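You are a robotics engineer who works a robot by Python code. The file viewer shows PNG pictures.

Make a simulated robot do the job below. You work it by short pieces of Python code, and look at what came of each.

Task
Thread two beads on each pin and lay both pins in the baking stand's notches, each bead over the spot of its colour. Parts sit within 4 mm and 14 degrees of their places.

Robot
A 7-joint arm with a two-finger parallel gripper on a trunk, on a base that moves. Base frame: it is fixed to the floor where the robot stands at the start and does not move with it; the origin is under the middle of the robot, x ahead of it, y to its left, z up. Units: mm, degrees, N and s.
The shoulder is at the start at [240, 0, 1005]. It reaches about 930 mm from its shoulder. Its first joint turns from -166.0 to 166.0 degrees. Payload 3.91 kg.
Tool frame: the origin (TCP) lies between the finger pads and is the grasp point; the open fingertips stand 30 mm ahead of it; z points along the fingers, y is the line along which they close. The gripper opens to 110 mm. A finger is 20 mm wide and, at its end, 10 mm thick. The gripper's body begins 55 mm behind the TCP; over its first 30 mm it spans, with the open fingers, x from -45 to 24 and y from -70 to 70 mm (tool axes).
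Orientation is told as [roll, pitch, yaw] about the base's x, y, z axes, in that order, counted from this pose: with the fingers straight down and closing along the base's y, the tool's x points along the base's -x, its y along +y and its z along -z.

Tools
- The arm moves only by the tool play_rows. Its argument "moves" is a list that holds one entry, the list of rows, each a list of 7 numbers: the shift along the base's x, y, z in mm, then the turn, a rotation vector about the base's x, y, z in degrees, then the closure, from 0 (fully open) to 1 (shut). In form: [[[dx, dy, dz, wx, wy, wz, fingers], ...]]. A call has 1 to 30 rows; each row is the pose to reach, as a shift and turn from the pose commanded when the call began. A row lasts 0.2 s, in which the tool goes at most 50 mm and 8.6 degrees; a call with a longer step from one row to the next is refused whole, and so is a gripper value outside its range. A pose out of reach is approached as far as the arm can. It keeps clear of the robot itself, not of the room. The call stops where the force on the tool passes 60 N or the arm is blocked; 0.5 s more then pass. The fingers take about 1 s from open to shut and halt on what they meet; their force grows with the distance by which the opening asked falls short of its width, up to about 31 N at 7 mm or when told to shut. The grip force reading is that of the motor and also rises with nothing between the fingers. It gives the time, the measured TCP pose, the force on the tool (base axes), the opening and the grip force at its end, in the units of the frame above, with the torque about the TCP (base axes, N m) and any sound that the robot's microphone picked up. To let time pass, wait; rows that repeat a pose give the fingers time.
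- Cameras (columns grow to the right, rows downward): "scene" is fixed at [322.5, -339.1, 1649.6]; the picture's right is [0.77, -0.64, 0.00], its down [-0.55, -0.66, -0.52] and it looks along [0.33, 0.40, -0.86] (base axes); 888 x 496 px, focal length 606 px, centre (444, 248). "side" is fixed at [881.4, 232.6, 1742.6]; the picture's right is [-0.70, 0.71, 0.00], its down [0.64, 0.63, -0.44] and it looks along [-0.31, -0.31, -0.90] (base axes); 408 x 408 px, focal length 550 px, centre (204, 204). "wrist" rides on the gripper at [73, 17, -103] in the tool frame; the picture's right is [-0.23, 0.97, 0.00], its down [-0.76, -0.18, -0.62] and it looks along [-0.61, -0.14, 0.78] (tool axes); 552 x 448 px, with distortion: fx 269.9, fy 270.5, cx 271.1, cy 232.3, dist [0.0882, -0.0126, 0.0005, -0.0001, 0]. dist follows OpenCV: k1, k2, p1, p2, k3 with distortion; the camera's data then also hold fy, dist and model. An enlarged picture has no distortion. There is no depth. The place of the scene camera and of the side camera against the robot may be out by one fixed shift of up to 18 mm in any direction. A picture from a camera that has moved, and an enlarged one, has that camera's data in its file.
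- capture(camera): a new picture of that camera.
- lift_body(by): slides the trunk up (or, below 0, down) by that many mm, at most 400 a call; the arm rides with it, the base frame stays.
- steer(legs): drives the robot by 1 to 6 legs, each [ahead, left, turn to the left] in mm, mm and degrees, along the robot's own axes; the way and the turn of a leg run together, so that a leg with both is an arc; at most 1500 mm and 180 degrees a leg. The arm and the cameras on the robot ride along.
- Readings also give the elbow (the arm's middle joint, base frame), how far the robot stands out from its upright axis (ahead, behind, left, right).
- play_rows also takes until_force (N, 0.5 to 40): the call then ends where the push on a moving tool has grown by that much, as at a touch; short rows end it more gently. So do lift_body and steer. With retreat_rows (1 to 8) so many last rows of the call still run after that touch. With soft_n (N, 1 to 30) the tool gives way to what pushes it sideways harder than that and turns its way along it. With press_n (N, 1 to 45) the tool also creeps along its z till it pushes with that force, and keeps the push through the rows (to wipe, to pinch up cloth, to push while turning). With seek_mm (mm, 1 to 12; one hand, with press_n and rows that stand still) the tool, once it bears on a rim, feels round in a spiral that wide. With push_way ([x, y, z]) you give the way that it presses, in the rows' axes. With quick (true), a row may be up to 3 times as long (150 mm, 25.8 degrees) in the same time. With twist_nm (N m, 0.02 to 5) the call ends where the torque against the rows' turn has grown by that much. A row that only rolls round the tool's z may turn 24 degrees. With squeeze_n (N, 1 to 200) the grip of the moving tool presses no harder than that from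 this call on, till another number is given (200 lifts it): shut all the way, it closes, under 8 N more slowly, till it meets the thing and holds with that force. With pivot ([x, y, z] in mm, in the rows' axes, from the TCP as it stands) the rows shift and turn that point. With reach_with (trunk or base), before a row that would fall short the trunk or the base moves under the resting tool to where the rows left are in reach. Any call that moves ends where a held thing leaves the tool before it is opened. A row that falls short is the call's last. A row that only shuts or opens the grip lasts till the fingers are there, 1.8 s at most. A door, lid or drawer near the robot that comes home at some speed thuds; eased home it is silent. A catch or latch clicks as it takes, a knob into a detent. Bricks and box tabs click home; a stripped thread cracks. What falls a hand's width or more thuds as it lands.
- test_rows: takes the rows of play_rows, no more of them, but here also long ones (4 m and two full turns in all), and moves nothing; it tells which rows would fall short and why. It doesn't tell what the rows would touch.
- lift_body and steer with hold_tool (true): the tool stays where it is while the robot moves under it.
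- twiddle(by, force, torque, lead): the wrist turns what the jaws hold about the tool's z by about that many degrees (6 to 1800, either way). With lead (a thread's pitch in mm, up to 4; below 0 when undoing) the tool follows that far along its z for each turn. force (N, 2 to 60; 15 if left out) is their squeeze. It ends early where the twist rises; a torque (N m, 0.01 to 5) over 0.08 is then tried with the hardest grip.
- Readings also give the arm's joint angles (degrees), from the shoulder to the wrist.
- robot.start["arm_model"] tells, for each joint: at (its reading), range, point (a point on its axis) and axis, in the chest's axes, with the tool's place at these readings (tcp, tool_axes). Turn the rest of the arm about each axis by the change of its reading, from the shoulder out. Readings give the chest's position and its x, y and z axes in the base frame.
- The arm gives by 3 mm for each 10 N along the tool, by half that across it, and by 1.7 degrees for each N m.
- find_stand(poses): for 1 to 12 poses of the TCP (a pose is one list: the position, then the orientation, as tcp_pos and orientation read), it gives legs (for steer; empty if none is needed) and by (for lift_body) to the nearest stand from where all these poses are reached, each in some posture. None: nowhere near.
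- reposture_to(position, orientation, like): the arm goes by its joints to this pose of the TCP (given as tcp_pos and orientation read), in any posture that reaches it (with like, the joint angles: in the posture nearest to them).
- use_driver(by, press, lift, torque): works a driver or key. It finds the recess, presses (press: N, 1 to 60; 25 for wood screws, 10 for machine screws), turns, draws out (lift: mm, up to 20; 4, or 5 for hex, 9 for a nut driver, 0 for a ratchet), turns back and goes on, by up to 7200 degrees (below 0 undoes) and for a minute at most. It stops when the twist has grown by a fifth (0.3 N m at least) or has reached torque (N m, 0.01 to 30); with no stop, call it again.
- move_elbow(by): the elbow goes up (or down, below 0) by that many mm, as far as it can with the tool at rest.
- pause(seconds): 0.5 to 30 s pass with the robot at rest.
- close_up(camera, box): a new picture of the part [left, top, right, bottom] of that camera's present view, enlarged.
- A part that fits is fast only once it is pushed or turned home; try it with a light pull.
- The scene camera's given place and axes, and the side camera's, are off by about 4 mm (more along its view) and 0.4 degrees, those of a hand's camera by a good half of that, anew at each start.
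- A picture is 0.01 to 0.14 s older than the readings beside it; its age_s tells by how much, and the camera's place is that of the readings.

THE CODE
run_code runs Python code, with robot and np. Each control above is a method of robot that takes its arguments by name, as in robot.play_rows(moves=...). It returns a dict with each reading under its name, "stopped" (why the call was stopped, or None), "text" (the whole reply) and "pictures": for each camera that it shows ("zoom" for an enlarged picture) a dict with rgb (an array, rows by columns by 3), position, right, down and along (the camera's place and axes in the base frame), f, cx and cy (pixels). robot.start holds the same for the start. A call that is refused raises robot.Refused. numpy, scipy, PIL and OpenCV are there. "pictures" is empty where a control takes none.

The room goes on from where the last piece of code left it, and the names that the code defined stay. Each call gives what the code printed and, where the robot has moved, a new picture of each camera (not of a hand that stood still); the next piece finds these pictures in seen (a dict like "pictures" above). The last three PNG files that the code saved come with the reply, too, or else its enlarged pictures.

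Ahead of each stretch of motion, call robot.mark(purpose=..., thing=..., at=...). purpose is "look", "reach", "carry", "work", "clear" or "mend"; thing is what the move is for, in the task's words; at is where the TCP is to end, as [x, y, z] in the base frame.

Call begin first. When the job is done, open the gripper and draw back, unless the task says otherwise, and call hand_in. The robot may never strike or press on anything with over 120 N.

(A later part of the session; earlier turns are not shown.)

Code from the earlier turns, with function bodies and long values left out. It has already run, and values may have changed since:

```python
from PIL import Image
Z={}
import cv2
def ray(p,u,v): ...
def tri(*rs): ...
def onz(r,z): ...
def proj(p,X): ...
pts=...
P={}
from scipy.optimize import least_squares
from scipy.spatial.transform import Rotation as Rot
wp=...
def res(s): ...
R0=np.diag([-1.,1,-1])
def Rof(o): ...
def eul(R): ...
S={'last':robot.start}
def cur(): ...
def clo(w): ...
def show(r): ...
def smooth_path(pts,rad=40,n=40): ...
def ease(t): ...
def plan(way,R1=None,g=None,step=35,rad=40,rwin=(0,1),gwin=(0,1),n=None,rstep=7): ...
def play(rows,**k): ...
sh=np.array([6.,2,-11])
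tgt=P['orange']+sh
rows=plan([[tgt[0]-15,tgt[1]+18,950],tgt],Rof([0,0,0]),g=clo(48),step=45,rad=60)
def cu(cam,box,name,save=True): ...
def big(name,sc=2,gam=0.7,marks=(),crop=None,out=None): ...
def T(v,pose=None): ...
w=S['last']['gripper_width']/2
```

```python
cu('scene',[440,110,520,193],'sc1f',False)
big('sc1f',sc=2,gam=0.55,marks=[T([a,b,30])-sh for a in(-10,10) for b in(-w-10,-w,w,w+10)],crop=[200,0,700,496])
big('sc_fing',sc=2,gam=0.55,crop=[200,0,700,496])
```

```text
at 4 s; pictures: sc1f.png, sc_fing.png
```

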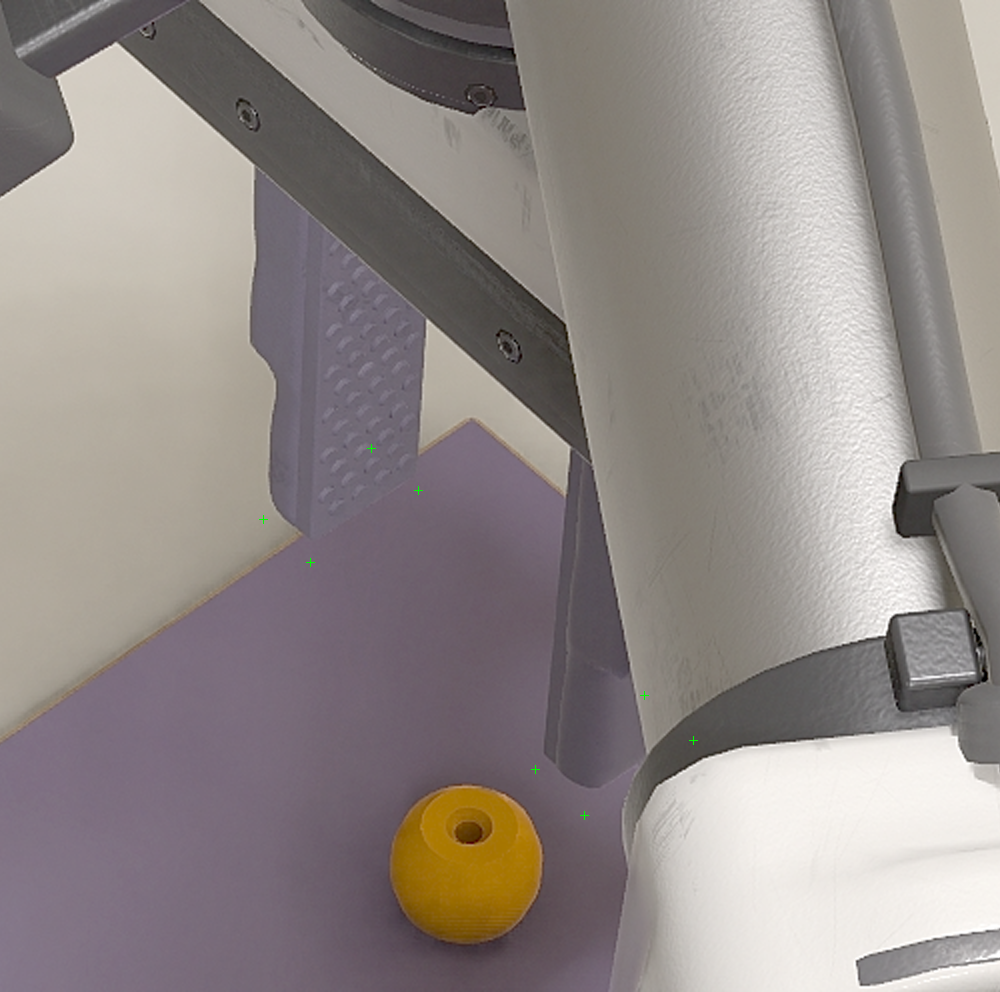

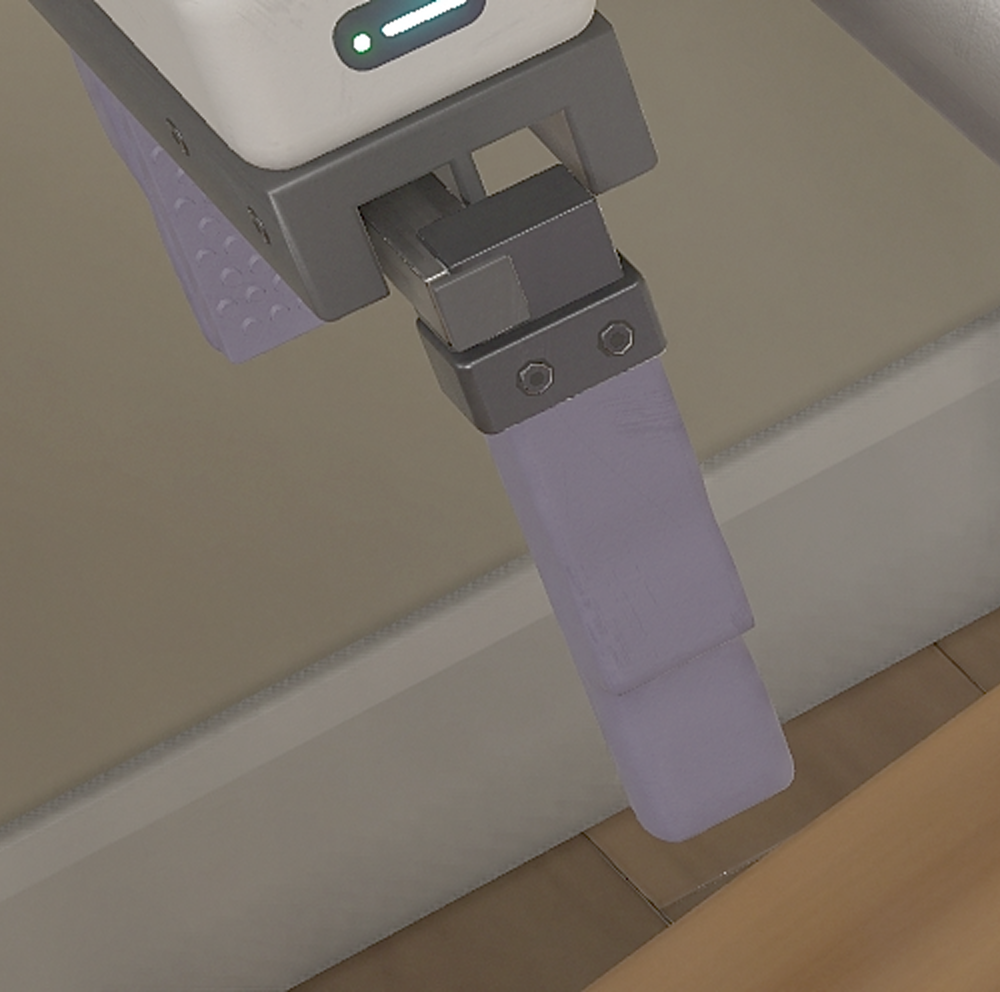

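```python
pose0=(np.array(robot.start['tcp_pos'],float),Rof(robot.start['orientation']))
Z['wr0']=dict(robot.start['pictures']['wrist'])
for n in('wr0','wr_stand','sc_fing'): Z[n]['tcp']=pose0
OBS=[]  # (picture, landmark or tool point, u, v, sigma px)
for k,(a,b) in pts.items():
    OBS+= [(a[0],k,a[1],a[2],1.3),(b[0],k,b[1],b[2],1.3)]
for k,uv in wp.items(): OBS.append(('wr_stand',k,*uv,2))
OBS+=[('wr1s','w3b',226/2,452/2,2),('wr1s','w2b',683/2,302/2,2),('wr1s','w1b',934/2,218/2,2),
('wr1b','blk2',62/2,329/2,2),('wr1b','blk1',461/2,715/2,2),('wr1b','blk2b',329/2,125/2,2),
('wr1f','orange',552/2,262/2,1),('sc1f','orange',200+470/2,825/2,1),('sc_or','bc',436.5,17.5,1.3),('wr1','bc',510,302,1.5)]
w1=47/2;w0=55
FO=[('wr0',(1,-w0),337/2,403/2,.7),('wr0',(-1,-w0),366/2,455/2,.7),('wr0',(1,w0),739/2,317/2,.7),('wr0',(-1,w0),739/2,383/2,1),
('wr1f',(1,-w1),222/2,464/2,2),('wr1f',(-1,-w1),299/2,660/2,2),('wr1f',(1,w1),838/2,333/2,2),
('sc1f',(1,w1),200+313/2,540/2,1.5),('sc1f',(-1,w1),200+417/2,470/2,2),('sc1f',(1,-w1),200+543/2,754/2,1.5),
('sc_fing',(1,w0),200+235/2,363/2,1.5)]
def camof(n): return n[:2]
def corr(n,C):
    p=dict(Z[n]);c=camof(n)
    if c=='wr':
        R=p['tcp'][1];dt=R@C['wr'][:3];dR=Rot.from_rotvec(R@C['wr'][3:],degrees=True).as_matrix()
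    else:
        dt=C[c][:3]+C['sh'];dR=Rot.from_rotvec(C[c][3:],degrees=True).as_matrix()
    p['position']=p['position']+dt
    for a in('right','down','along'): p[a]=dR@p[a]
    return p
def bundle(Lsig=3.):
    names=sorted({o[1] for o in OBS})
    X0=[]
    for k in names:
        X0.append(P[k]+sh if k in P else tri(*[ray(Z[o[0]],o[2],o[3]) for o in OBS if o[1]==k])[0])
    poses=sorted({tuple(Z[o[0]]['tcp'][0]) for o in OBS if camof(o[0])=='wr'})
    def unpack(x):
        C={'sh':x[:3],'sc':x[3:9],'si':x[9:15],'wr':x[15:21],'L':x[21],'hw':x[22],'dw':x[23]}
        E=x[24:24+6*len(poses)].reshape(-1,6)
        return C,E,dict(zip(names,x[24+6*len(poses):].reshape(-1,3)))
    def res(x):
        C,E,L=unpack(x);r=[];cams={}
        for n in {o[0] for o in OBS}|{o[0] for o in FO}: cams[n]=corr(n,C)
        for n,(a,b),u,v,s in FO:
            r+=list((proj(cams[n],T([a*C['hw'],b+np.sign(b)*C['dw'],C['L']],Z[n]['tcp']))-[u,v])/s)
        for n in cams:
            if camof(n)=='wr' and tuple(Z[n]['tcp'][0]) in poses:
                e=E[poses.index(tuple(Z[n]['tcp'][0]))];p=cams[n];p['position']=p['position']+e[:3]
                dR=Rot.from_rotvec(e[3:],degrees=True).as_matrix()
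                for a in('right','down','along'): p[a]=dR@p[a]
        for n,k,u,v,s in OBS: r+=list((proj(cams[n],L[k])-[u,v])/s)
        r+=list(C['sh']/10)
        for c in('sc','si'): r+=list(C[c][:3]/3)+list(C[c][3:]/.25)
        r+=list(C['wr'][:3]/1.6)+list(C['wr'][3:]/.15)+[(C['L']-30)/Lsig,(C['hw']-10)/.5,C['dw']/.5]
        r+=list((E/[.3,.3,.3,.08,.08,.08]).ravel())
        return np.array(r)
    x0=np.r_[sh,np.zeros(18),30,10,0,np.zeros(6*len(poses)),np.ravel(X0)]
    o=least_squares(res,x0);C,E,L=unpack(o.x)
    cov=np.linalg.inv(o.jac.T@o.jac);sd=unpack(np.sqrt(np.diag(cov)))
    print('cost',o.cost,len(o.fun),'max',np.abs(o.fun).max());print(C);print('sd',sd[0],sd[2]['orange'])
    return C,L,o
for ls in(0.3,5):
    C,L,o=bundle(ls)
    print({k:L[k] for k in('orange','blk2b','pinA_top','pinA_bot','s_or')});print(o.fun[:22])
```

```text
cost 13.244344606300592 202 max 2.1134466472065037
{'sh': array([ 5.8 , -1.82, -7.55]), 'sc': array([-0.36, -0.93, -0.93,  0.03,  0.11,  0.15]), 'si': array([0.88, 0.76, 0.25, 0.17, 0.03, 0.02]), 'wr': array([ 3.38,  1.73,  0.41, -0.01,  0.08,  0.07]), 'L': np.float64(29.97883151844093), 'hw': np.float64(9.638488128501821), 'dw': np.float64(0.6686682533382694)}
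sd {'sh': array([2.88, 2.78, 2.77]), 'sc': array([2.56, 2.5 , 2.33, 0.16, 0.12, 0.1 ]), 'si': array([2.58, 2.51, 2.32, 0.16, 0.18, 0.1 ]), 'wr': array([0.43, 0.31, 0.64, 0.1 , 0.12, 0.08]), 'L': np.float64(0.2954268119875792), 'hw': np.float64(0.1468393841141352), 'dw': np.float64(0.1764557176816478)} [0.47 0.36 0.85]
{'orange': array([779.93, 117.13, 807.88]), 'blk2b': array([771.89, -78.8 , 789.96]), 'pinA_top': array([ 790.74, -106.36,  905.62]), 'pinA_bot': array([ 792.53, -107.85,  819.17]), 's_or': array([640.78,  63.45, 794.09])}
[-0.06  0.31  0.21  0.63 -0.46  0.87 -0.32  0.06 -0.12 -0.71  0.12 -0.36  0.27 -0.35 -0.35  0.12 -0.13  0.49 -0.38 -0.35 -0.16 -0.17]
cost 13.170823441536967 202 max 2.0950029748943084
{'sh': array([ 5.83, -1.84, -7.03]), 'sc': array([-0.35, -0.94, -0.91,  0.03,  0.11,  0.16]), 'si': array([0.88, 0.78, 0.27, 0.17, 0.03, 0.02]), 'wr': array([ 3.35,  1.73, -0.12, -0.01,  0.07,  0.07]), 'L': np.float64(29.372579960707423), 'hw': np.float64(9.634051930807239), 'dw': np.float64(0.6516329522529275)}
sd {'sh': array([2.88, 2.78, 3.09]), 'sc': array([2.56, 2.5 , 2.33, 0.16, 0.12, 0.1 ]), 'si': array([2.58, 2.51, 2.32, 0.16, 0.18, 0.1 ]), 'wr': array([0.44, 0.31, 1.51, 0.1 , 0.12, 0.08]), 'L': np.float64(1.6080803481093682), 'hw': np.float64(0.14723696953266913), 'dw': np.float64(0.1819135204101115)} [0.47 0.36 1.72]
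{'orange': array([779.95, 117.14, 808.45]), 'blk2b': array([771.92, -78.78, 790.51]), 'pinA_top': array([ 790.77, -106.35,  906.17]), 'pinA_bot': array([ 792.56, -107.83,  819.73]), 's_or': array([640.8 ,  63.46, 794.65])}
[-0.1   0.33  0.18  0.65 -0.43  0.87 -0.3   0.07 -0.12 -0.7   0.13 -0.35  0.25 -0.34 -0.33  0.13 -0.13  0.5  -0.42 -0.39 -0.18 -0.18]
at 4 s; pictures: none, as the robot has not moved
```

```python
C,L,o=bundle(1.0)
def big(name,sc=2,gam=0.7,marks=(),crop=None,out=None):
    p=corr(name,C)
    im=(255*(p['rgb']/255.)**gam).astype(np.uint8)
    im=cv2.resize(im,None,fx=sc,fy=sc,interpolation=cv2.INTER_CUBIC)
    for m in marks:
        u,v=proj(p,m) if len(m)==3 else m
        cv2.drawMarker(im,(int(round(u*sc)),int(round(v*sc))),(0,255,0),cv2.MARKER_CROSS,9,1)
    if crop: im=im[crop[1]*sc:crop[3]*sc,crop[0]*sc:crop[2]*sc]
    Image.fromarray(im).save((out or name)+'.png')
g=[L['orange'][0],L['orange'][1],823.7]
robot.mark(purpose='reach',thing='orange bead',at=[float(x) for x in g])
r=play(plan([g],Rof([0,0,0]),g=clo(34),step=20))
cu('wrist',[215,150,325,240],'wr2',False);big('wr2',gam=.55,marks=[L['orange'],T([0,0,15.5])])
```

```text
cost 13.225067343641047 202 max 2.1086085852951766
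{'sh': array([ 5.81, -1.82, -7.41]), 'sc': array([-0.36, -0.93, -0.92,  0.03,  0.11,  0.16]), 'si': array([0.88, 0.77, 0.26, 0.17, 0.03, 0.02]), 'wr': array([ 3.37,  1.73,  0.27, -0.01,  0.07,  0.07]), 'L': np.float64(29.819892421179702), 'hw': np.float64(9.637324650925976), 'dw': np.float64(0.6641997997484307)}
sd {'sh': array([2.88, 2.78, 2.86]), 'sc': array([2.56, 2.5 , 2.33, 0.16, 0.12, 0.1 ]), 'si': array([2.58, 2.51, 2.32, 0.16, 0.18, 0.1 ]), 'wr': array([0.44, 0.31, 0.95, 0.1 , 0.12, 0.08]), 'L': np.float64(0.8617259309726901), 'hw': np.float64(0.14694400873012933), 'dw': np.float64(0.17790450248867906)} [0.47 0.36 1.14]
{'stopped': None, 'clock': 5.5, 'tcp_pos': [780.9, 117.1, 824.4], 'orientation': [0.1, -0.1, 0.1], 'contact_force': [0.1, 0.6, 0.7], 'wrist_torque': [-0.04, -0.02, 0.01], 'gripper_width': 35.3, 'grip_force': 0.0, 'joint angles': [33.5, 91.4, -87.9, 91.3, 91.4, -92.0, 57.8], 'elbow': [557.9, -168.5, 1017.0], "joints allow a turn about the tool's z of": [110.0, -230.0], 'trunk travel left (down, up)': [-520.0, 162.0], 'robot x, y, heading': [-2.7, -1.9, -0.1], 'chest position': [139.6, 1.6, 1004.0]}
at 5 s; pictures: scene, wrist, side, wr2.png
```

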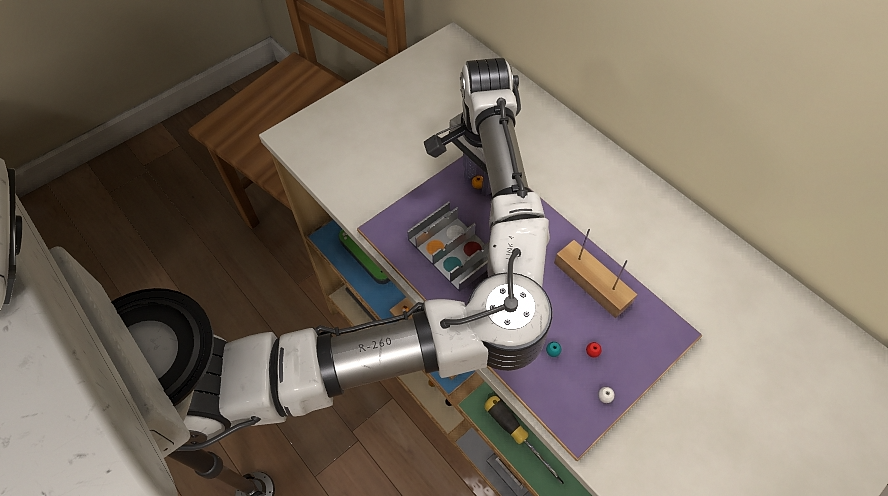

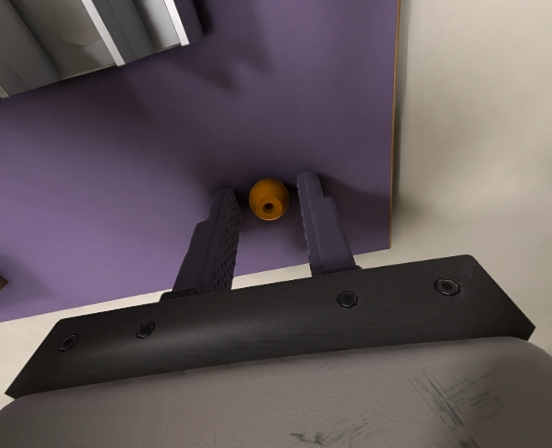

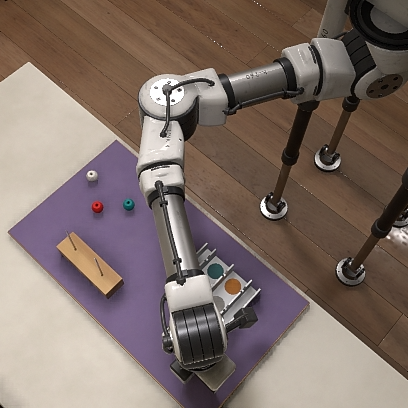

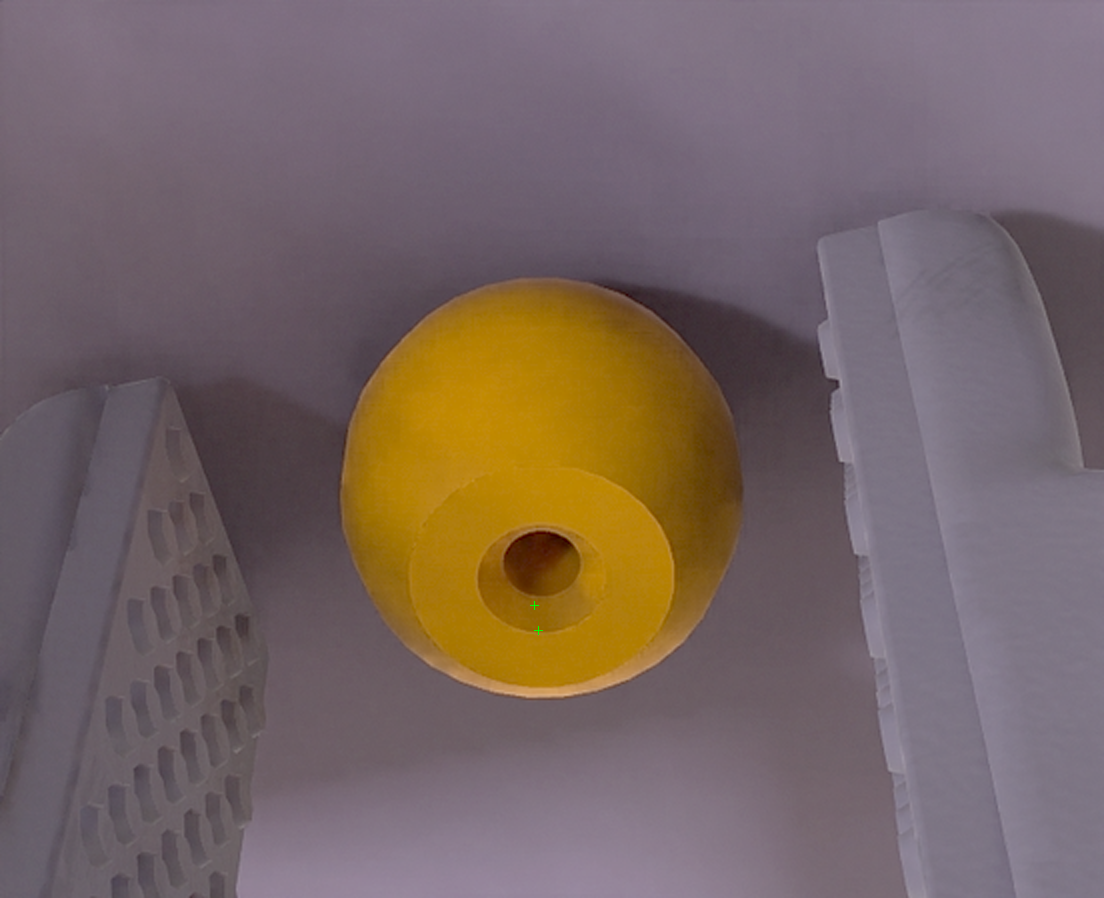

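```python
w=S['last']['gripper_width']/2
cu('scene',[440,130,520,213],'sc2f',False)
big('sc2f',sc=2,gam=0.55,marks=[T([a,b,29.8]) for a in(-9.6,9.6) for b in(-w-.66,w+.66)],crop=[200,0,700,496])
cu('wrist',[0,0,210,120],'wr2s',False);big('wr2s',marks=[L[k] for k in('w1b','w2b','w3b')])
cu('wrist',[330,190,430,270],'wr2c',False);big('wr2c',marks=[L['bc']])
print(Z['wr2']['f'],Z['wr1f']['f'])
```

```text
1358.7 968.4
at 5 s; pictures: sc2f.png, wr2s.png, wr2c.png
```

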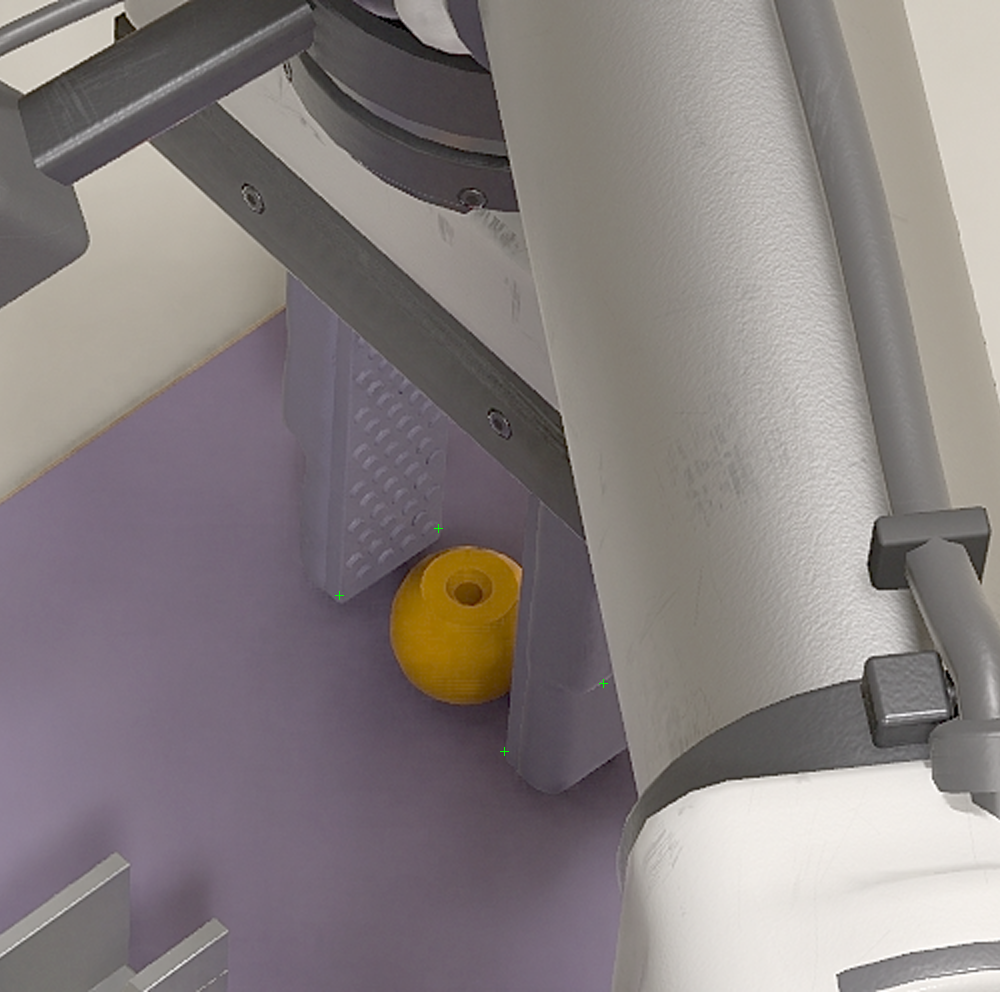

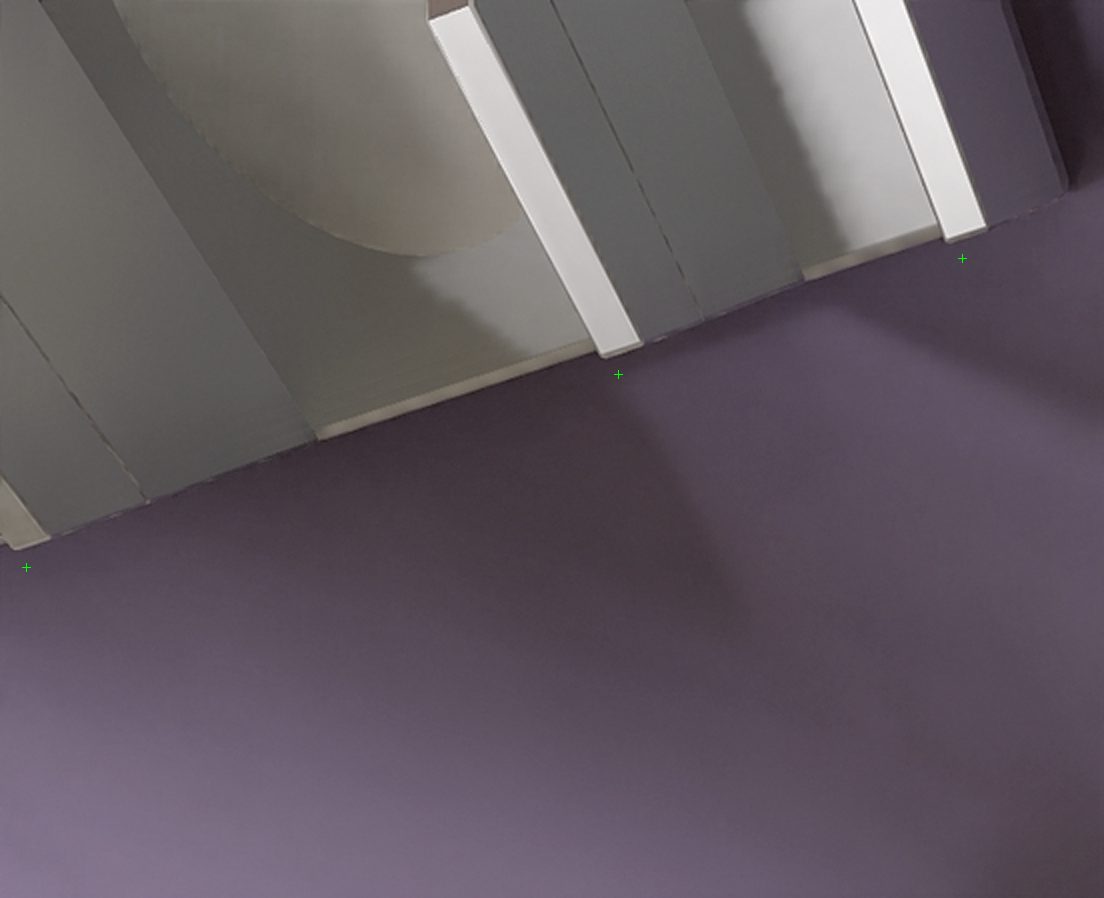

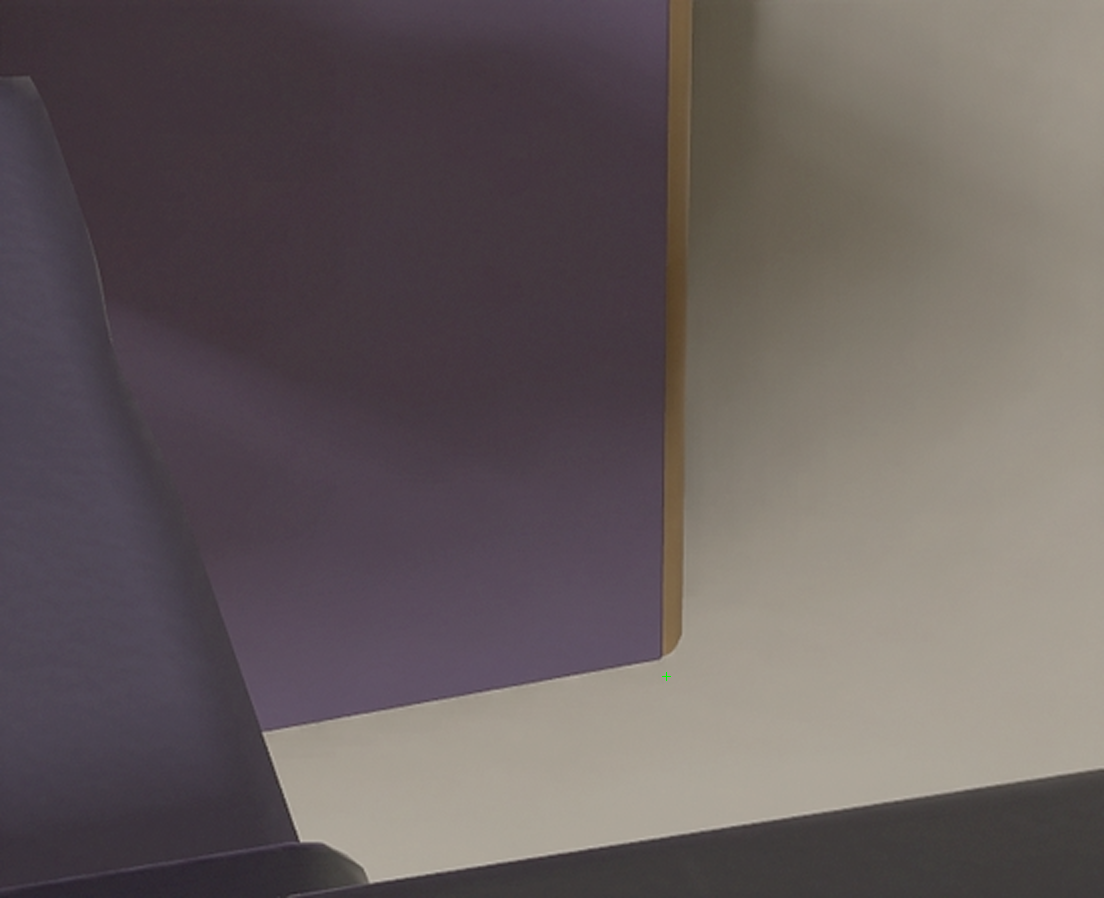

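```python
OBS+=[('wr2','orange',542/2,578/2,1),('wr2s','w3b',30/2,543/2,2),('wr2s','w2b',622/2,350/2,2),('wr2s','w1b',966/2,235/2,2),('wr2c','bc',664/2,657/2,3)]
FO+=[('wr2',(1,-w),166/2,377/2,2),('wr2',(-1,-w),269/2,655/2,3),('wr2',(1,w),818/2,238/2,2),
('sc2f',(1,w),200+342/2,603/2,1.5),('sc2f',(-1,w),200+441/2,536/2,1.5),('sc2f',(1,-w),200+506/2,759/2,1.5)]
def bundle(Lsig=1.,ps=.6,rs=.12,quiet=False):
    names=sorted({o[1] for o in OBS})
    X0=[L[k] if k in L else tri(*[ray(corr(o[0],C),o[2],o[3]) for o in OBS if o[1]==k])[0] for k in names]
    key=lambda n:tuple(Z[n]['tcp'][0])
    poses=sorted({key(o[0]) for o in OBS if camof(o[0])=='wr'}|{key(o[0]) for o in FO})
    def unpack(x):
        C={'sh':x[:3],'sc':x[3:9],'si':x[9:15],'wr':x[15:21],'L':x[21],'hw':x[22],'dw':x[23]}
        E=x[24:24+6*len(poses)].reshape(-1,6)
        return C,E,dict(zip(names,x[24+6*len(poses):].reshape(-1,3)))
    def res(x):
        C,E,L=unpack(x);r=[];cams={}
        dRs=Rot.from_rotvec(E[:,3:],degrees=True).as_matrix()
        for n in {o[0] for o in OBS}|{o[0] for o in FO}:
            p=cams[n]=corr(n,C)
            if camof(n)=='wr':
                i=poses.index(key(n));t=Z[n]['tcp'][0]
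                p['position']=t+dRs[i]@(p['position']-t)+E[i,:3]
                for a in('right','down','along'): p[a]=dRs[i]@p[a]
        for n,(a,b),u,v,s in FO:
            i=poses.index(key(n));t,R=Z[n]['tcp']
            r+=list((proj(cams[n],T([a*C['hw'],b+np.sign(b)*C['dw'],C['L']],(t+E[i,:3],dRs[i]@R)))-[u,v])/s)
        for n,k,u,v,s in OBS: r+=list((proj(cams[n],L[k])-[u,v])/s)
        r+=list(C['sh']/10)
        for c in('sc','si'): r+=list(C[c][:3]/3)+list(C[c][3:]/.25)
        r+=list(C['wr'][:3]/1.8)+list(C['wr'][3:]/.2)+[(C['L']-30)/Lsig,(C['hw']-10)/.5,C['dw']/.5]
        r+=list((E/[ps,ps,ps,rs,rs,rs]).ravel())
        return np.array(r)
    x0=np.r_[C['sh'],C['sc'],C['si'],C['wr'],30,10,0,np.zeros(6*len(poses)),np.ravel(X0)]
    o=least_squares(res,x0);C2,E,L2=unpack(o.x)
    print('cost',o.cost,len(o.fun),'max',np.abs(o.fun).max());print(C2)
    for p,e in zip(poses,E): print(np.array(p),e)
    return C2,L2,dict(zip(poses,E))
C,L,E=bundle()
print({k:L[k] for k in('orange','bc','blk2b','pinA_top','pinA_bot','s_or')})
AM=robot.start['arm_model']
def fk(q,chest,full=False):
    M=np.eye(4);out=[]
    for i in range(7):
        a=np.array(AM['axis'][i]);a/=np.linalg.norm(a);p=np.array(AM['point'][i])
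        out.append((M@np.r_[p,1])[:3]+chest)
        R=Rot.from_rotvec(a*(q[i]-AM['at'][i]),degrees=True).as_matrix()
        A=np.eye(4);A[:3,:3]=R;A[:3,3]=p-R@p;M=M@A
    t=(M@np.r_[AM['tcp'],1])[:3]+chest;R=M[:3,:3]@np.array(AM['tool_axes']).T
    return (t,R,out) if full else (t,R)
for q,c in(([33.1, 95.9, -83.3, 90.2, 95.9, -96.5, 57.7],[139.6, 1.6, 1004.2]),(S['last']['joint angles'],S['last']['chest position'])):
    t,R=fk(q,np.array(c));print(t,eul(R))
p=corr('wr2',C);d=(L['orange']-p['position'])@p['along'];print(d,'dia',201/1358.7*(d+7),'flat',132/1358.7*d,'chamfer',64/1358.7*d,'hole',38.5/1358.7*(d+1.5))
```

```text
cost 58.71815767391746 230 max 3.308882885307753
{'sh': array([ 4.47, -0.63, -8.91]), 'sc': array([-0.96, -0.54, -1.47,  0.02, -0.03,  0.11]), 'si': array([ 1.37,  0.48,  0.66,  0.12, -0.01, -0.03]), 'wr': array([ 2.57,  1.91, -0.62, -0.05,  0.27,  0.08]), 'L': np.float64(30.10542248599391), 'hw': np.float64(9.768738111331796), 'dw': np.float64(0.6665941016250814)}
[ 518.9  418.2 1041.8] [ 0.13 -0.1  -0.26  0.   -0.04  0.02]
[779.  117.7 886.1] [-0.5   0.43  0.14 -0.    0.1  -0.06]
[780.9 117.1 824.4] [ 0.35 -0.32  0.16  0.    0.01  0.04]
{'orange': array([779.84, 117.68, 807.89]), 'bc': array([842.25, 186.5 , 789.22]), 'blk2b': array([771.47, -78.17, 790.72]), 'pinA_top': array([ 790.23, -105.61,  905.93]), 'pinA_bot': array([ 792.12, -107.14,  819.77]), 's_or': array([640.75,  63.97, 794.4 ])}
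[778.89 119.46 885.54] [ 0.08 -0.13  0.09]
[780.7  118.31 822.9 ] [ 0.03 -0.08  0.06]
141.9405891829669 dia 22.03360449383701 flat 13.789767993046024 chamfer 6.685948117840496 hole 4.064519528626058
at 5 s; pictures: none, as the robot has not moved
```

```python
def cam(n):
    p=corr(n,C)
    if camof(n)=='wr' and tuple(Z[n]['tcp'][0]) in E:
        e=E[tuple(Z[n]['tcp'][0])];dR=Rot.from_rotvec(e[3:],degrees=True).as_matrix();t=Z[n]['tcp'][0]
        p['position']=t+dR@(p['position']-t)+e[:3]
        for a in('right','down','along'): p[a]=dR@p[a]
    return p
for n,k,u,v,s in OBS:
    e=proj(cam(n),L[k])-[u,v]
    if np.abs(e/s).max()>1.2: print(n,k,e)
for n,(a,b),u,v,s in FO:
    t,R=Z[n]['tcp'];e=E[tuple(t)];dR=Rot.from_rotvec(e[3:],degrees=True).as_matrix()
    print(n,a,b,proj(cam(n),T([a*C['hw'],b+np.sign(b)*C['dw'],C['L']],(t+e[:3],dR@R)))-[u,v])
for n in('wr0','wr_stand','wr1','wr1f','wr2','wr2s'):
    t,R=Z[n]['tcp'];print(n,R.T@(Z[n]['position']-t),1000*R.T@Z[n]['along'],1000*R.T@Z[n]['right'],Z[n]['age_s'])
```

```text
si_block blk1 [-1.16  1.6 ]
si_block blk2b [ 0.13 -1.78]
wr1f orange [-0.05 -1.25]
wr0 1 -55 [-0.41 -1.21]
wr0 -1 -55 [-0.06 -0.55]
wr0 1 55 [-1.38 -0.94]
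wr0 -1 55 [-1.26 -1.  ]
wr1f 1 -23.5 [-2.   -6.62]
wr1f -1 -23.5 [-1.04 -4.36]
wr1f 1 23.5 [-2.33 -6.08]
sc1f 1 23.5 [-1.84  1.6 ]
sc1f -1 23.5 [-0.8   2.08]
sc1f 1 -23.5 [-1.8  1.1]
sc_fing 1 55 [-0.18 -0.47]
wr2 1 -17.65 [2.  6.3]
wr2 -1 -17.65 [2.36 8.29]
wr2 1 17.65 [3.48 6.2 ]
sc2f 1 17.65 [ 0.57 -2.14]
sc2f -1 17.65 [ 1.4  -2.46]
sc2f 1 -17.65 [ 1.54 -1.9 ]
wr0 [  74.01   18.29 -103.1 ] [-607.21 -140.28  782.09] [-226.2   974.     -0.99] 0.097
wr_stand [  74.01   18.29 -103.1 ] [-607.21 -140.28  782.09] [-226.2   974.     -0.99] 0.097
wr1 [  73.11   18.59 -102.89] [-606.53 -143.69  781.93] [-226.5   974.      3.29] 0.094
wr1f [  73.11   18.59 -102.89] [-606.53 -143.69  781.93] [-226.5   974.      3.29] 0.094
wr2 [  74.59   17.81 -101.8 ] [-607.29 -141.23  781.72] [-227.6   973.81   -0.9 ] 0.108
wr2s [  74.59   17.81 -101.8 ] [-607.29 -141.23  781.72] [-227.6   973.81   -0.9 ] 0.108
at 5 s; pictures: none, as the robot has not moved
```

```python
def axes(p): 
    M=np.array([p['right'],p['down'],p['along']]).T;return Rot.from_matrix(M).as_matrix()
def nominal():
    d={}
    for n in Z:
        if camof(n)=='wr': t,R=Z[n]['tcp'];d[tuple(t)]=(R.T@(Z[n]['position']-t),R.T@axes(Z[n]))
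    return np.mean([v[0] for v in d.values()]+[np.array([73,17,-103.])]*3,0),Rot.from_matrix([v[1] for v in d.values()]).mean().as_matrix()
NT,NR=nominal()
def campose(n):
    R=axes(Z[n])@NR.T;return Z[n]['position']-R@NT,R
def best(n):
    a,b=Z[n]['tcp'],campose(n)
    return (a[0]+b[0])/2,Rot.from_matrix([a[1],b[1]]).mean().as_matrix()
for n in('wr0','wr1','wr2'): print(campose(n)[0],eul(campose(n)[1]),Z[n]['tcp'][0],eul(Z[n]['tcp'][1]))
def wcam(n,C,pose):
    p=dict(Z[n]);t,R=pose
    p['position']=t+R@(NT+C['wr'][:3]);M=R@Rot.from_rotvec(C['wr'][3:],degrees=True).as_matrix()@NR
    p['right'],p['down'],p['along']=M.T;return p
def bundle(Lsig=1.,ps=.45,rs=.08):
    names=sorted({o[1] for o in OBS})
    X0=[L[k] if k in L else tri(*[ray(cam(o[0]),o[2],o[3]) for o in OBS if o[1]==k])[0] for k in names]
    key=lambda n:tuple(Z[n]['tcp'][0])
    poses=sorted({key(o[0]) for o in OBS if camof(o[0])=='wr'}|{key(o[0]) for o in FO})
    B=[best([n for n in Z if camof(n)=='wr' and key(n)==k][0]) for k in poses]
    def unpack(x):
        C={'sh':x[:3],'sc':x[3:9],'si':x[9:15],'wr':x[15:21],'L':x[21],'hw':x[22],'dw':x[23]}
        E=x[24:24+6*len(poses)].reshape(-1,6)
        dRs=Rot.from_rotvec(E[:,3:],degrees=True).as_matrix()
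        PS={k:(B[i][0]+E[i,:3],dRs[i]@B[i][1]) for i,k in enumerate(poses)}
        return C,E,dict(zip(names,x[24+6*len(poses):].reshape(-1,3))),PS
    def res(x):
        C,E,L,PS=unpack(x);r=[];cams={}
        for n in {o[0] for o in OBS}|{o[0] for o in FO}:
            cams[n]=wcam(n,C,PS[key(n)]) if camof(n)=='wr' else corr(n,C)
        for n,(a,b),u,v,s in FO:
            r+=list((proj(cams[n],T([a*C['hw'],b+np.sign(b)*C['dw'],C['L']],PS[key(n)]))-[u,v])/s)
        for n,k,u,v,s in OBS: r+=list((proj(cams[n],L[k])-[u,v])/s)
        r+=list(C['sh']/10)
        for c in('sc','si'): r+=list(C[c][:3]/3)+list(C[c][3:]/.25)
        r+=list(C['wr'][:3]/1.8)+list(C['wr'][3:]/.2)+[(C['L']-30)/Lsig,(C['hw']-10)/.5,C['dw']/.5]
        r+=list((E/[ps,ps,ps,rs,rs,rs]).ravel())
        return np.array(r)
    x0=np.r_[C['sh'],C['sc'],C['si'],C['wr'],30,10,0,np.zeros(6*len(poses)),np.ravel(X0)]
    o=least_squares(res,x0);C2,E,L2,PS=unpack(o.x)
    print('cost',o.cost,len(o.fun),'max',np.abs(o.fun).max());print(C2)
    for k in poses: print(np.array(k),PS[k][0],eul(PS[k][1]))
    return C2,L2,PS
PS={}
def pose_of(n): return PS.get(tuple(Z[n]['tcp'][0])) or best(n)
def cam(n): return wcam(n,C,pose_of(n)) if camof(n)=='wr' else corr(n,C)
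def tcam(n): return wcam(n,C,(np.zeros(3),np.eye(3)))
def big(name,sc=2,gam=0.7,marks=(),tmarks=(),crop=None,out=None):
    p=cam(name)
    im=(255*(p['rgb']/255.)**gam).astype(np.uint8)
    im=cv2.resize(im,None,fx=sc,fy=sc,interpolation=cv2.INTER_CUBIC)
    for ms,pp,col in((marks,p,(0,255,0)),(tmarks,tcam(name) if len(tmarks) else None,(0,200,255))):
        for m in ms:
            u,v=proj(pp,m) if len(m)==3 else m
            cv2.drawMarker(im,(int(round(u*sc)),int(round(v*sc))),col,cv2.MARKER_CROSS,9,1)
    if crop: im=im[crop[1]*sc:crop[3]*sc,crop[0]*sc:crop[2]*sc]
    Image.fromarray(im).save((out or name)+'.png')
C,L,PS=bundle()
print({k:L[k] for k in('orange','bc','blk2b','pinA_top','pinA_bot','s_or')})
t,R=pose_of('wr2');print('bead top in tool',R.T@(L['orange']-t))
```

```text
[ 518.36  419.07 1042.08] [-0.02  0.1  -0.07] [ 518.9  418.2 1041.8] [-0.1  0.1 -0.1]
[779.28 118.41 886.2 ] [ 0.04 -0.16  0.12] [779.  117.7 886.1] [ 0.2 -0.2  0.1]
[779.8  117.36 823.42] [ 0.18 -0.13  0.05] [780.9 117.1 824.4] [ 0.1 -0.1  0.1]
cost 15.04253649841981 230 max 1.8462272137131017
{'sh': array([ 5.47, -1.25, -7.87]), 'sc': array([-0.45, -0.76, -1.1 ,  0.04,  0.09,  0.15]), 'si': array([0.95, 0.64, 0.4 , 0.19, 0.03, 0.04]), 'wr': array([ 3.32,  2.3 , -0.12, -0.07,  0.15,  0.03]), 'L': np.float64(29.953966331769514), 'hw': np.float64(9.659355160118812), 'dw': np.float64(0.623353858053211)}
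[ 518.9  418.2 1041.8] [ 518.69  418.62 1041.82] [-0.04  0.1  -0.1 ]
[779.  117.7 886.1] [778.87 118.42 886.21] [ 0.1  -0.17  0.1 ]
[780.9 117.1 824.4] [780.55 116.88 823.99] [ 0.14 -0.12  0.08]
{'orange': array([779.77, 117.98, 807.81]), 'bc': array([841.9 , 186.73, 789.47]), 'blk2b': array([771.69, -77.96, 789.95]), 'pinA_top': array([ 790.54, -105.55,  905.61]), 'pinA_bot': array([ 792.34, -107.01,  819.22]), 's_or': array([640.61,  64.19, 794.23])}
bead top in tool [ 0.82  1.06 16.18]
at 5 s; pictures: none, as the robot has not moved
```

```python
r=play([[-0.3,0.8,-0.3,0,0,0,1.0]],squeeze_n=12)
cu('wrist',[215,150,325,240],'wr3',False);big('wr3',gam=.55,tmarks=[[0,0,16]])
```

```text
{'stopped': None, 'clock': 6.8, 'tcp_pos': [781.9, 117.5, 823.4], 'orientation': [-0.4, 0.2, 0.2], 'contact_force': [0.5, -0.9, -0.6], 'wrist_torque': [0.03, 0.02, 0.02], 'gripper_width': 21.2, 'grip_force': 11.0, 'joint angles': [33.1, 91.5, -88.0, 91.0, 91.4, -92.4, 57.8], 'elbow': [559.9, -167.8, 1014.8], "joints allow a turn about the tool's z of": [110.0, -230.0], 'trunk travel left (down, up)': [-520.0, 162.0], 'robot x, y, heading': [-2.7, -1.9, -0.1], 'chest position': [139.6, 1.6, 1004.0]}
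at 7 s; pictures: scene, wrist, side, wr3.png
```

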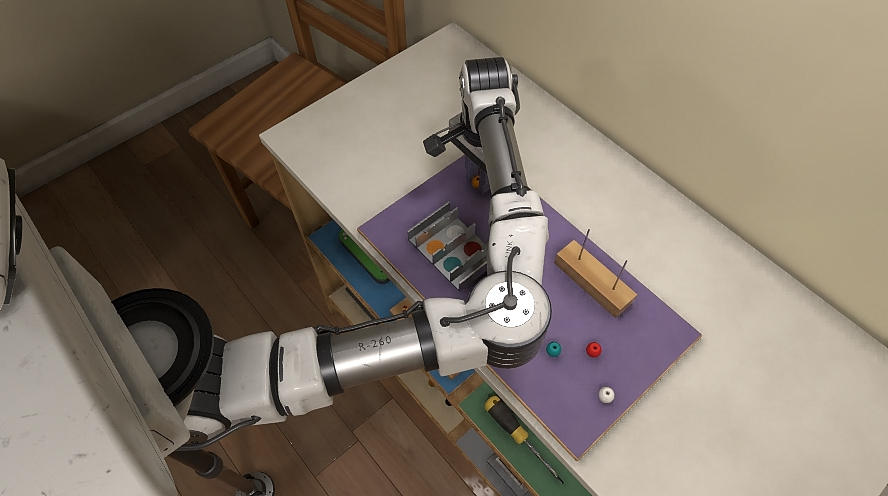

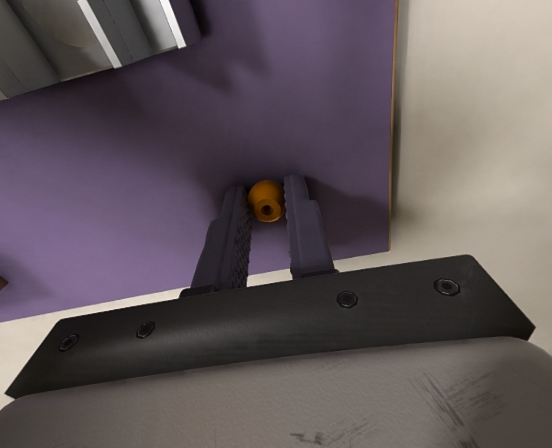

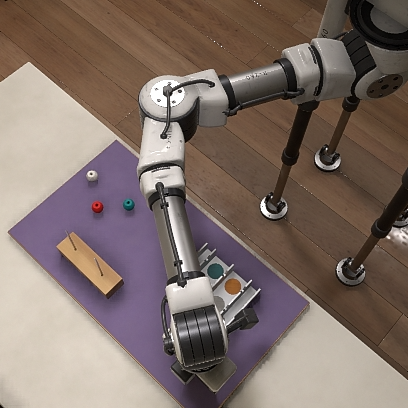

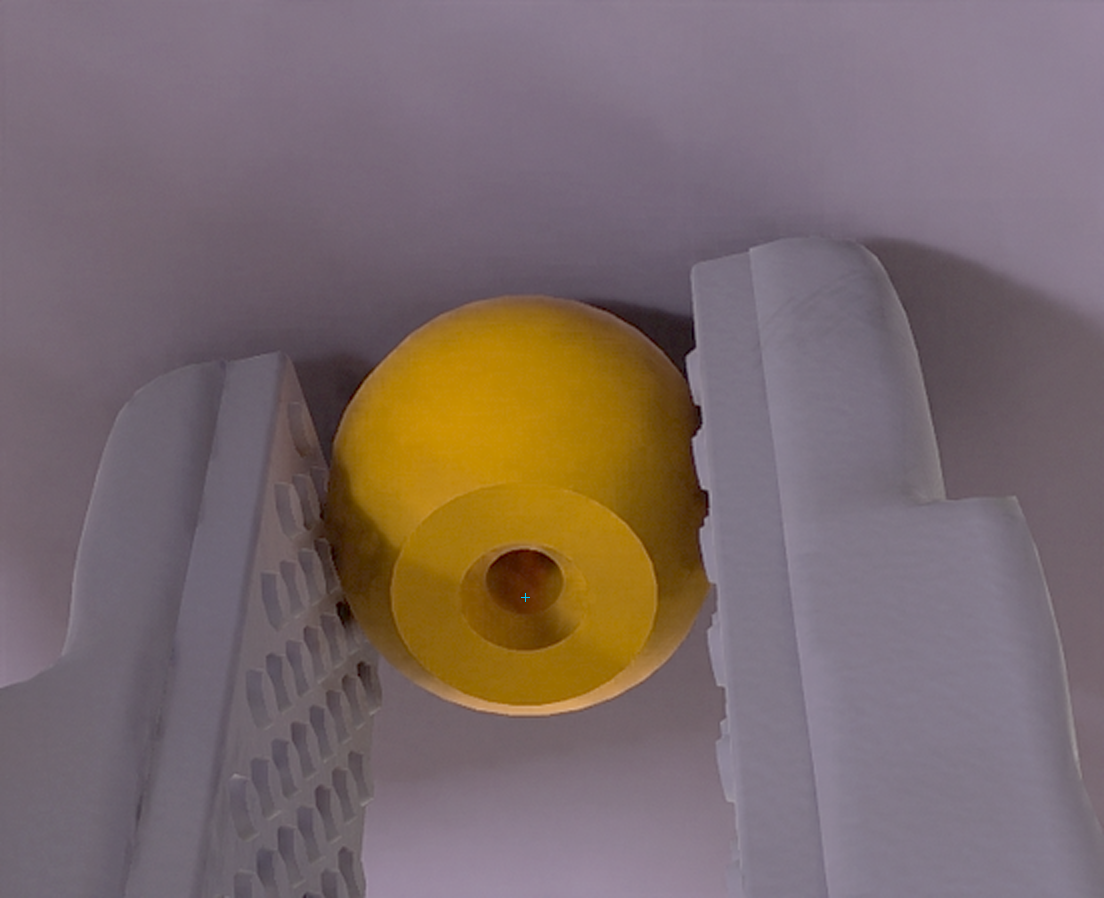

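```python
S['cp']=np.array([781.1,118.65,822.3]);S['cR']=Rof([-0.15,0.15,0])
def meas(): return np.array(S['last']['tcp_pos'],float),Rof(S['last']['orientation'])
def cur(): return S['cp'].copy(),S['cR'].copy()
def cu(cam_,box,name,save=False):
    p=robot.close_up(camera=cam_,box=[float(x) for x in box])['pictures']['zoom']
    p['tcp']=meas();Z[name]=p
    if save: Image.fromarray(p['rgb']).save(name+'.png')
    return p
def play(rows,**k):
    r=robot.play_rows(moves=[rows],**k);S['last']=r;S['g']=rows[-1][6];show(r)
    S['cp']=S['cp']+rows[-1][:3];S['cR']=Rot.from_rotvec(rows[-1][3:6],degrees=True).as_matrix()@S['cR']
    if r['stopped'] or np.linalg.norm(S['cp']-meas()[0])>4:
        print('RESYNC',r['text']);S['cp'],S['cR']=meas()
    print('cmd',S['cp'],eul(S['cR']))
    return r
def mark(p,t,a): robot.mark(purpose=p,thing=t,at=[float(x) for x in a])
A=L['pinA_top']
mark('carry','orange bead',[A[0],A[1],956])
rows=plan([[781,118,870],[788,-50,968],[A[0],A[1],968],[A[0],A[1],956]],Rof([0,0,0]),step=42,rad=[35,40,12])
print(np.array(rows)[:,:3]+S['cp'])
r=play(rows)
cu('wrist',[215,140,325,230],'wr4');big('wr4',gam=.6,marks=[A],tmarks=[[0,0,16],[0,0,50.4]])
u,v=proj(robot.start['pictures']['scene'],P['pinA_top'])
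cu('scene',[u-40,v-45,u+40,v+38],'sc4');big('sc4',sc=1,marks=[A])
print(best('wr4')[0],eul(best('wr4')[1]))
```

```text
[[ 781.09  118.58  827.38]
 [ 781.07  118.04  842.24]
 [ 781.31  111.1   864.71]
 [ 782.18   89.72  886.46]
 [ 783.47   58.72  904.58]
 [ 784.86   25.44  923.99]
 [ 786.24   -7.84  943.41]
 [ 787.59  -39.71  959.85]
 [ 788.89  -69.45  967.56]
 [ 789.97  -93.08  968.  ]
 [ 790.51 -104.88  961.01]
 [ 790.54 -105.55  956.  ]]
{'stopped': None, 'clock': 9.5, 'tcp_pos': [791.6, -106.1, 956.8], 'orientation': [-0.2, 0.1, 0.1], 'contact_force': [0.3, -0.6, 0.3], 'wrist_torque': [0.0, -0.02, -0.01], 'gripper_width': 21.2, 'grip_force': 11.7, 'joint angles': [54.0, 102.4, -80.6, 83.8, 101.4, -100.7, 31.8], 'elbow': [474.7, -263.0, 1089.0], "joints allow a turn about the tool's z of": [140.0, -200.0], 'trunk travel left (down, up)': [-520.0, 162.0], 'robot x, y, heading': [-2.7, -1.9, -0.1], 'chest position': [140.3, 0.7, 1005.2]}
cmd [ 790.54 -105.55  956.  ] [-0.  0.  0.]
[ 791.13 -106.22  956.72] [-0.22  0.1   0.05]
at 10 s; pictures: scene, wrist, side, wr4.png, sc4.png
```

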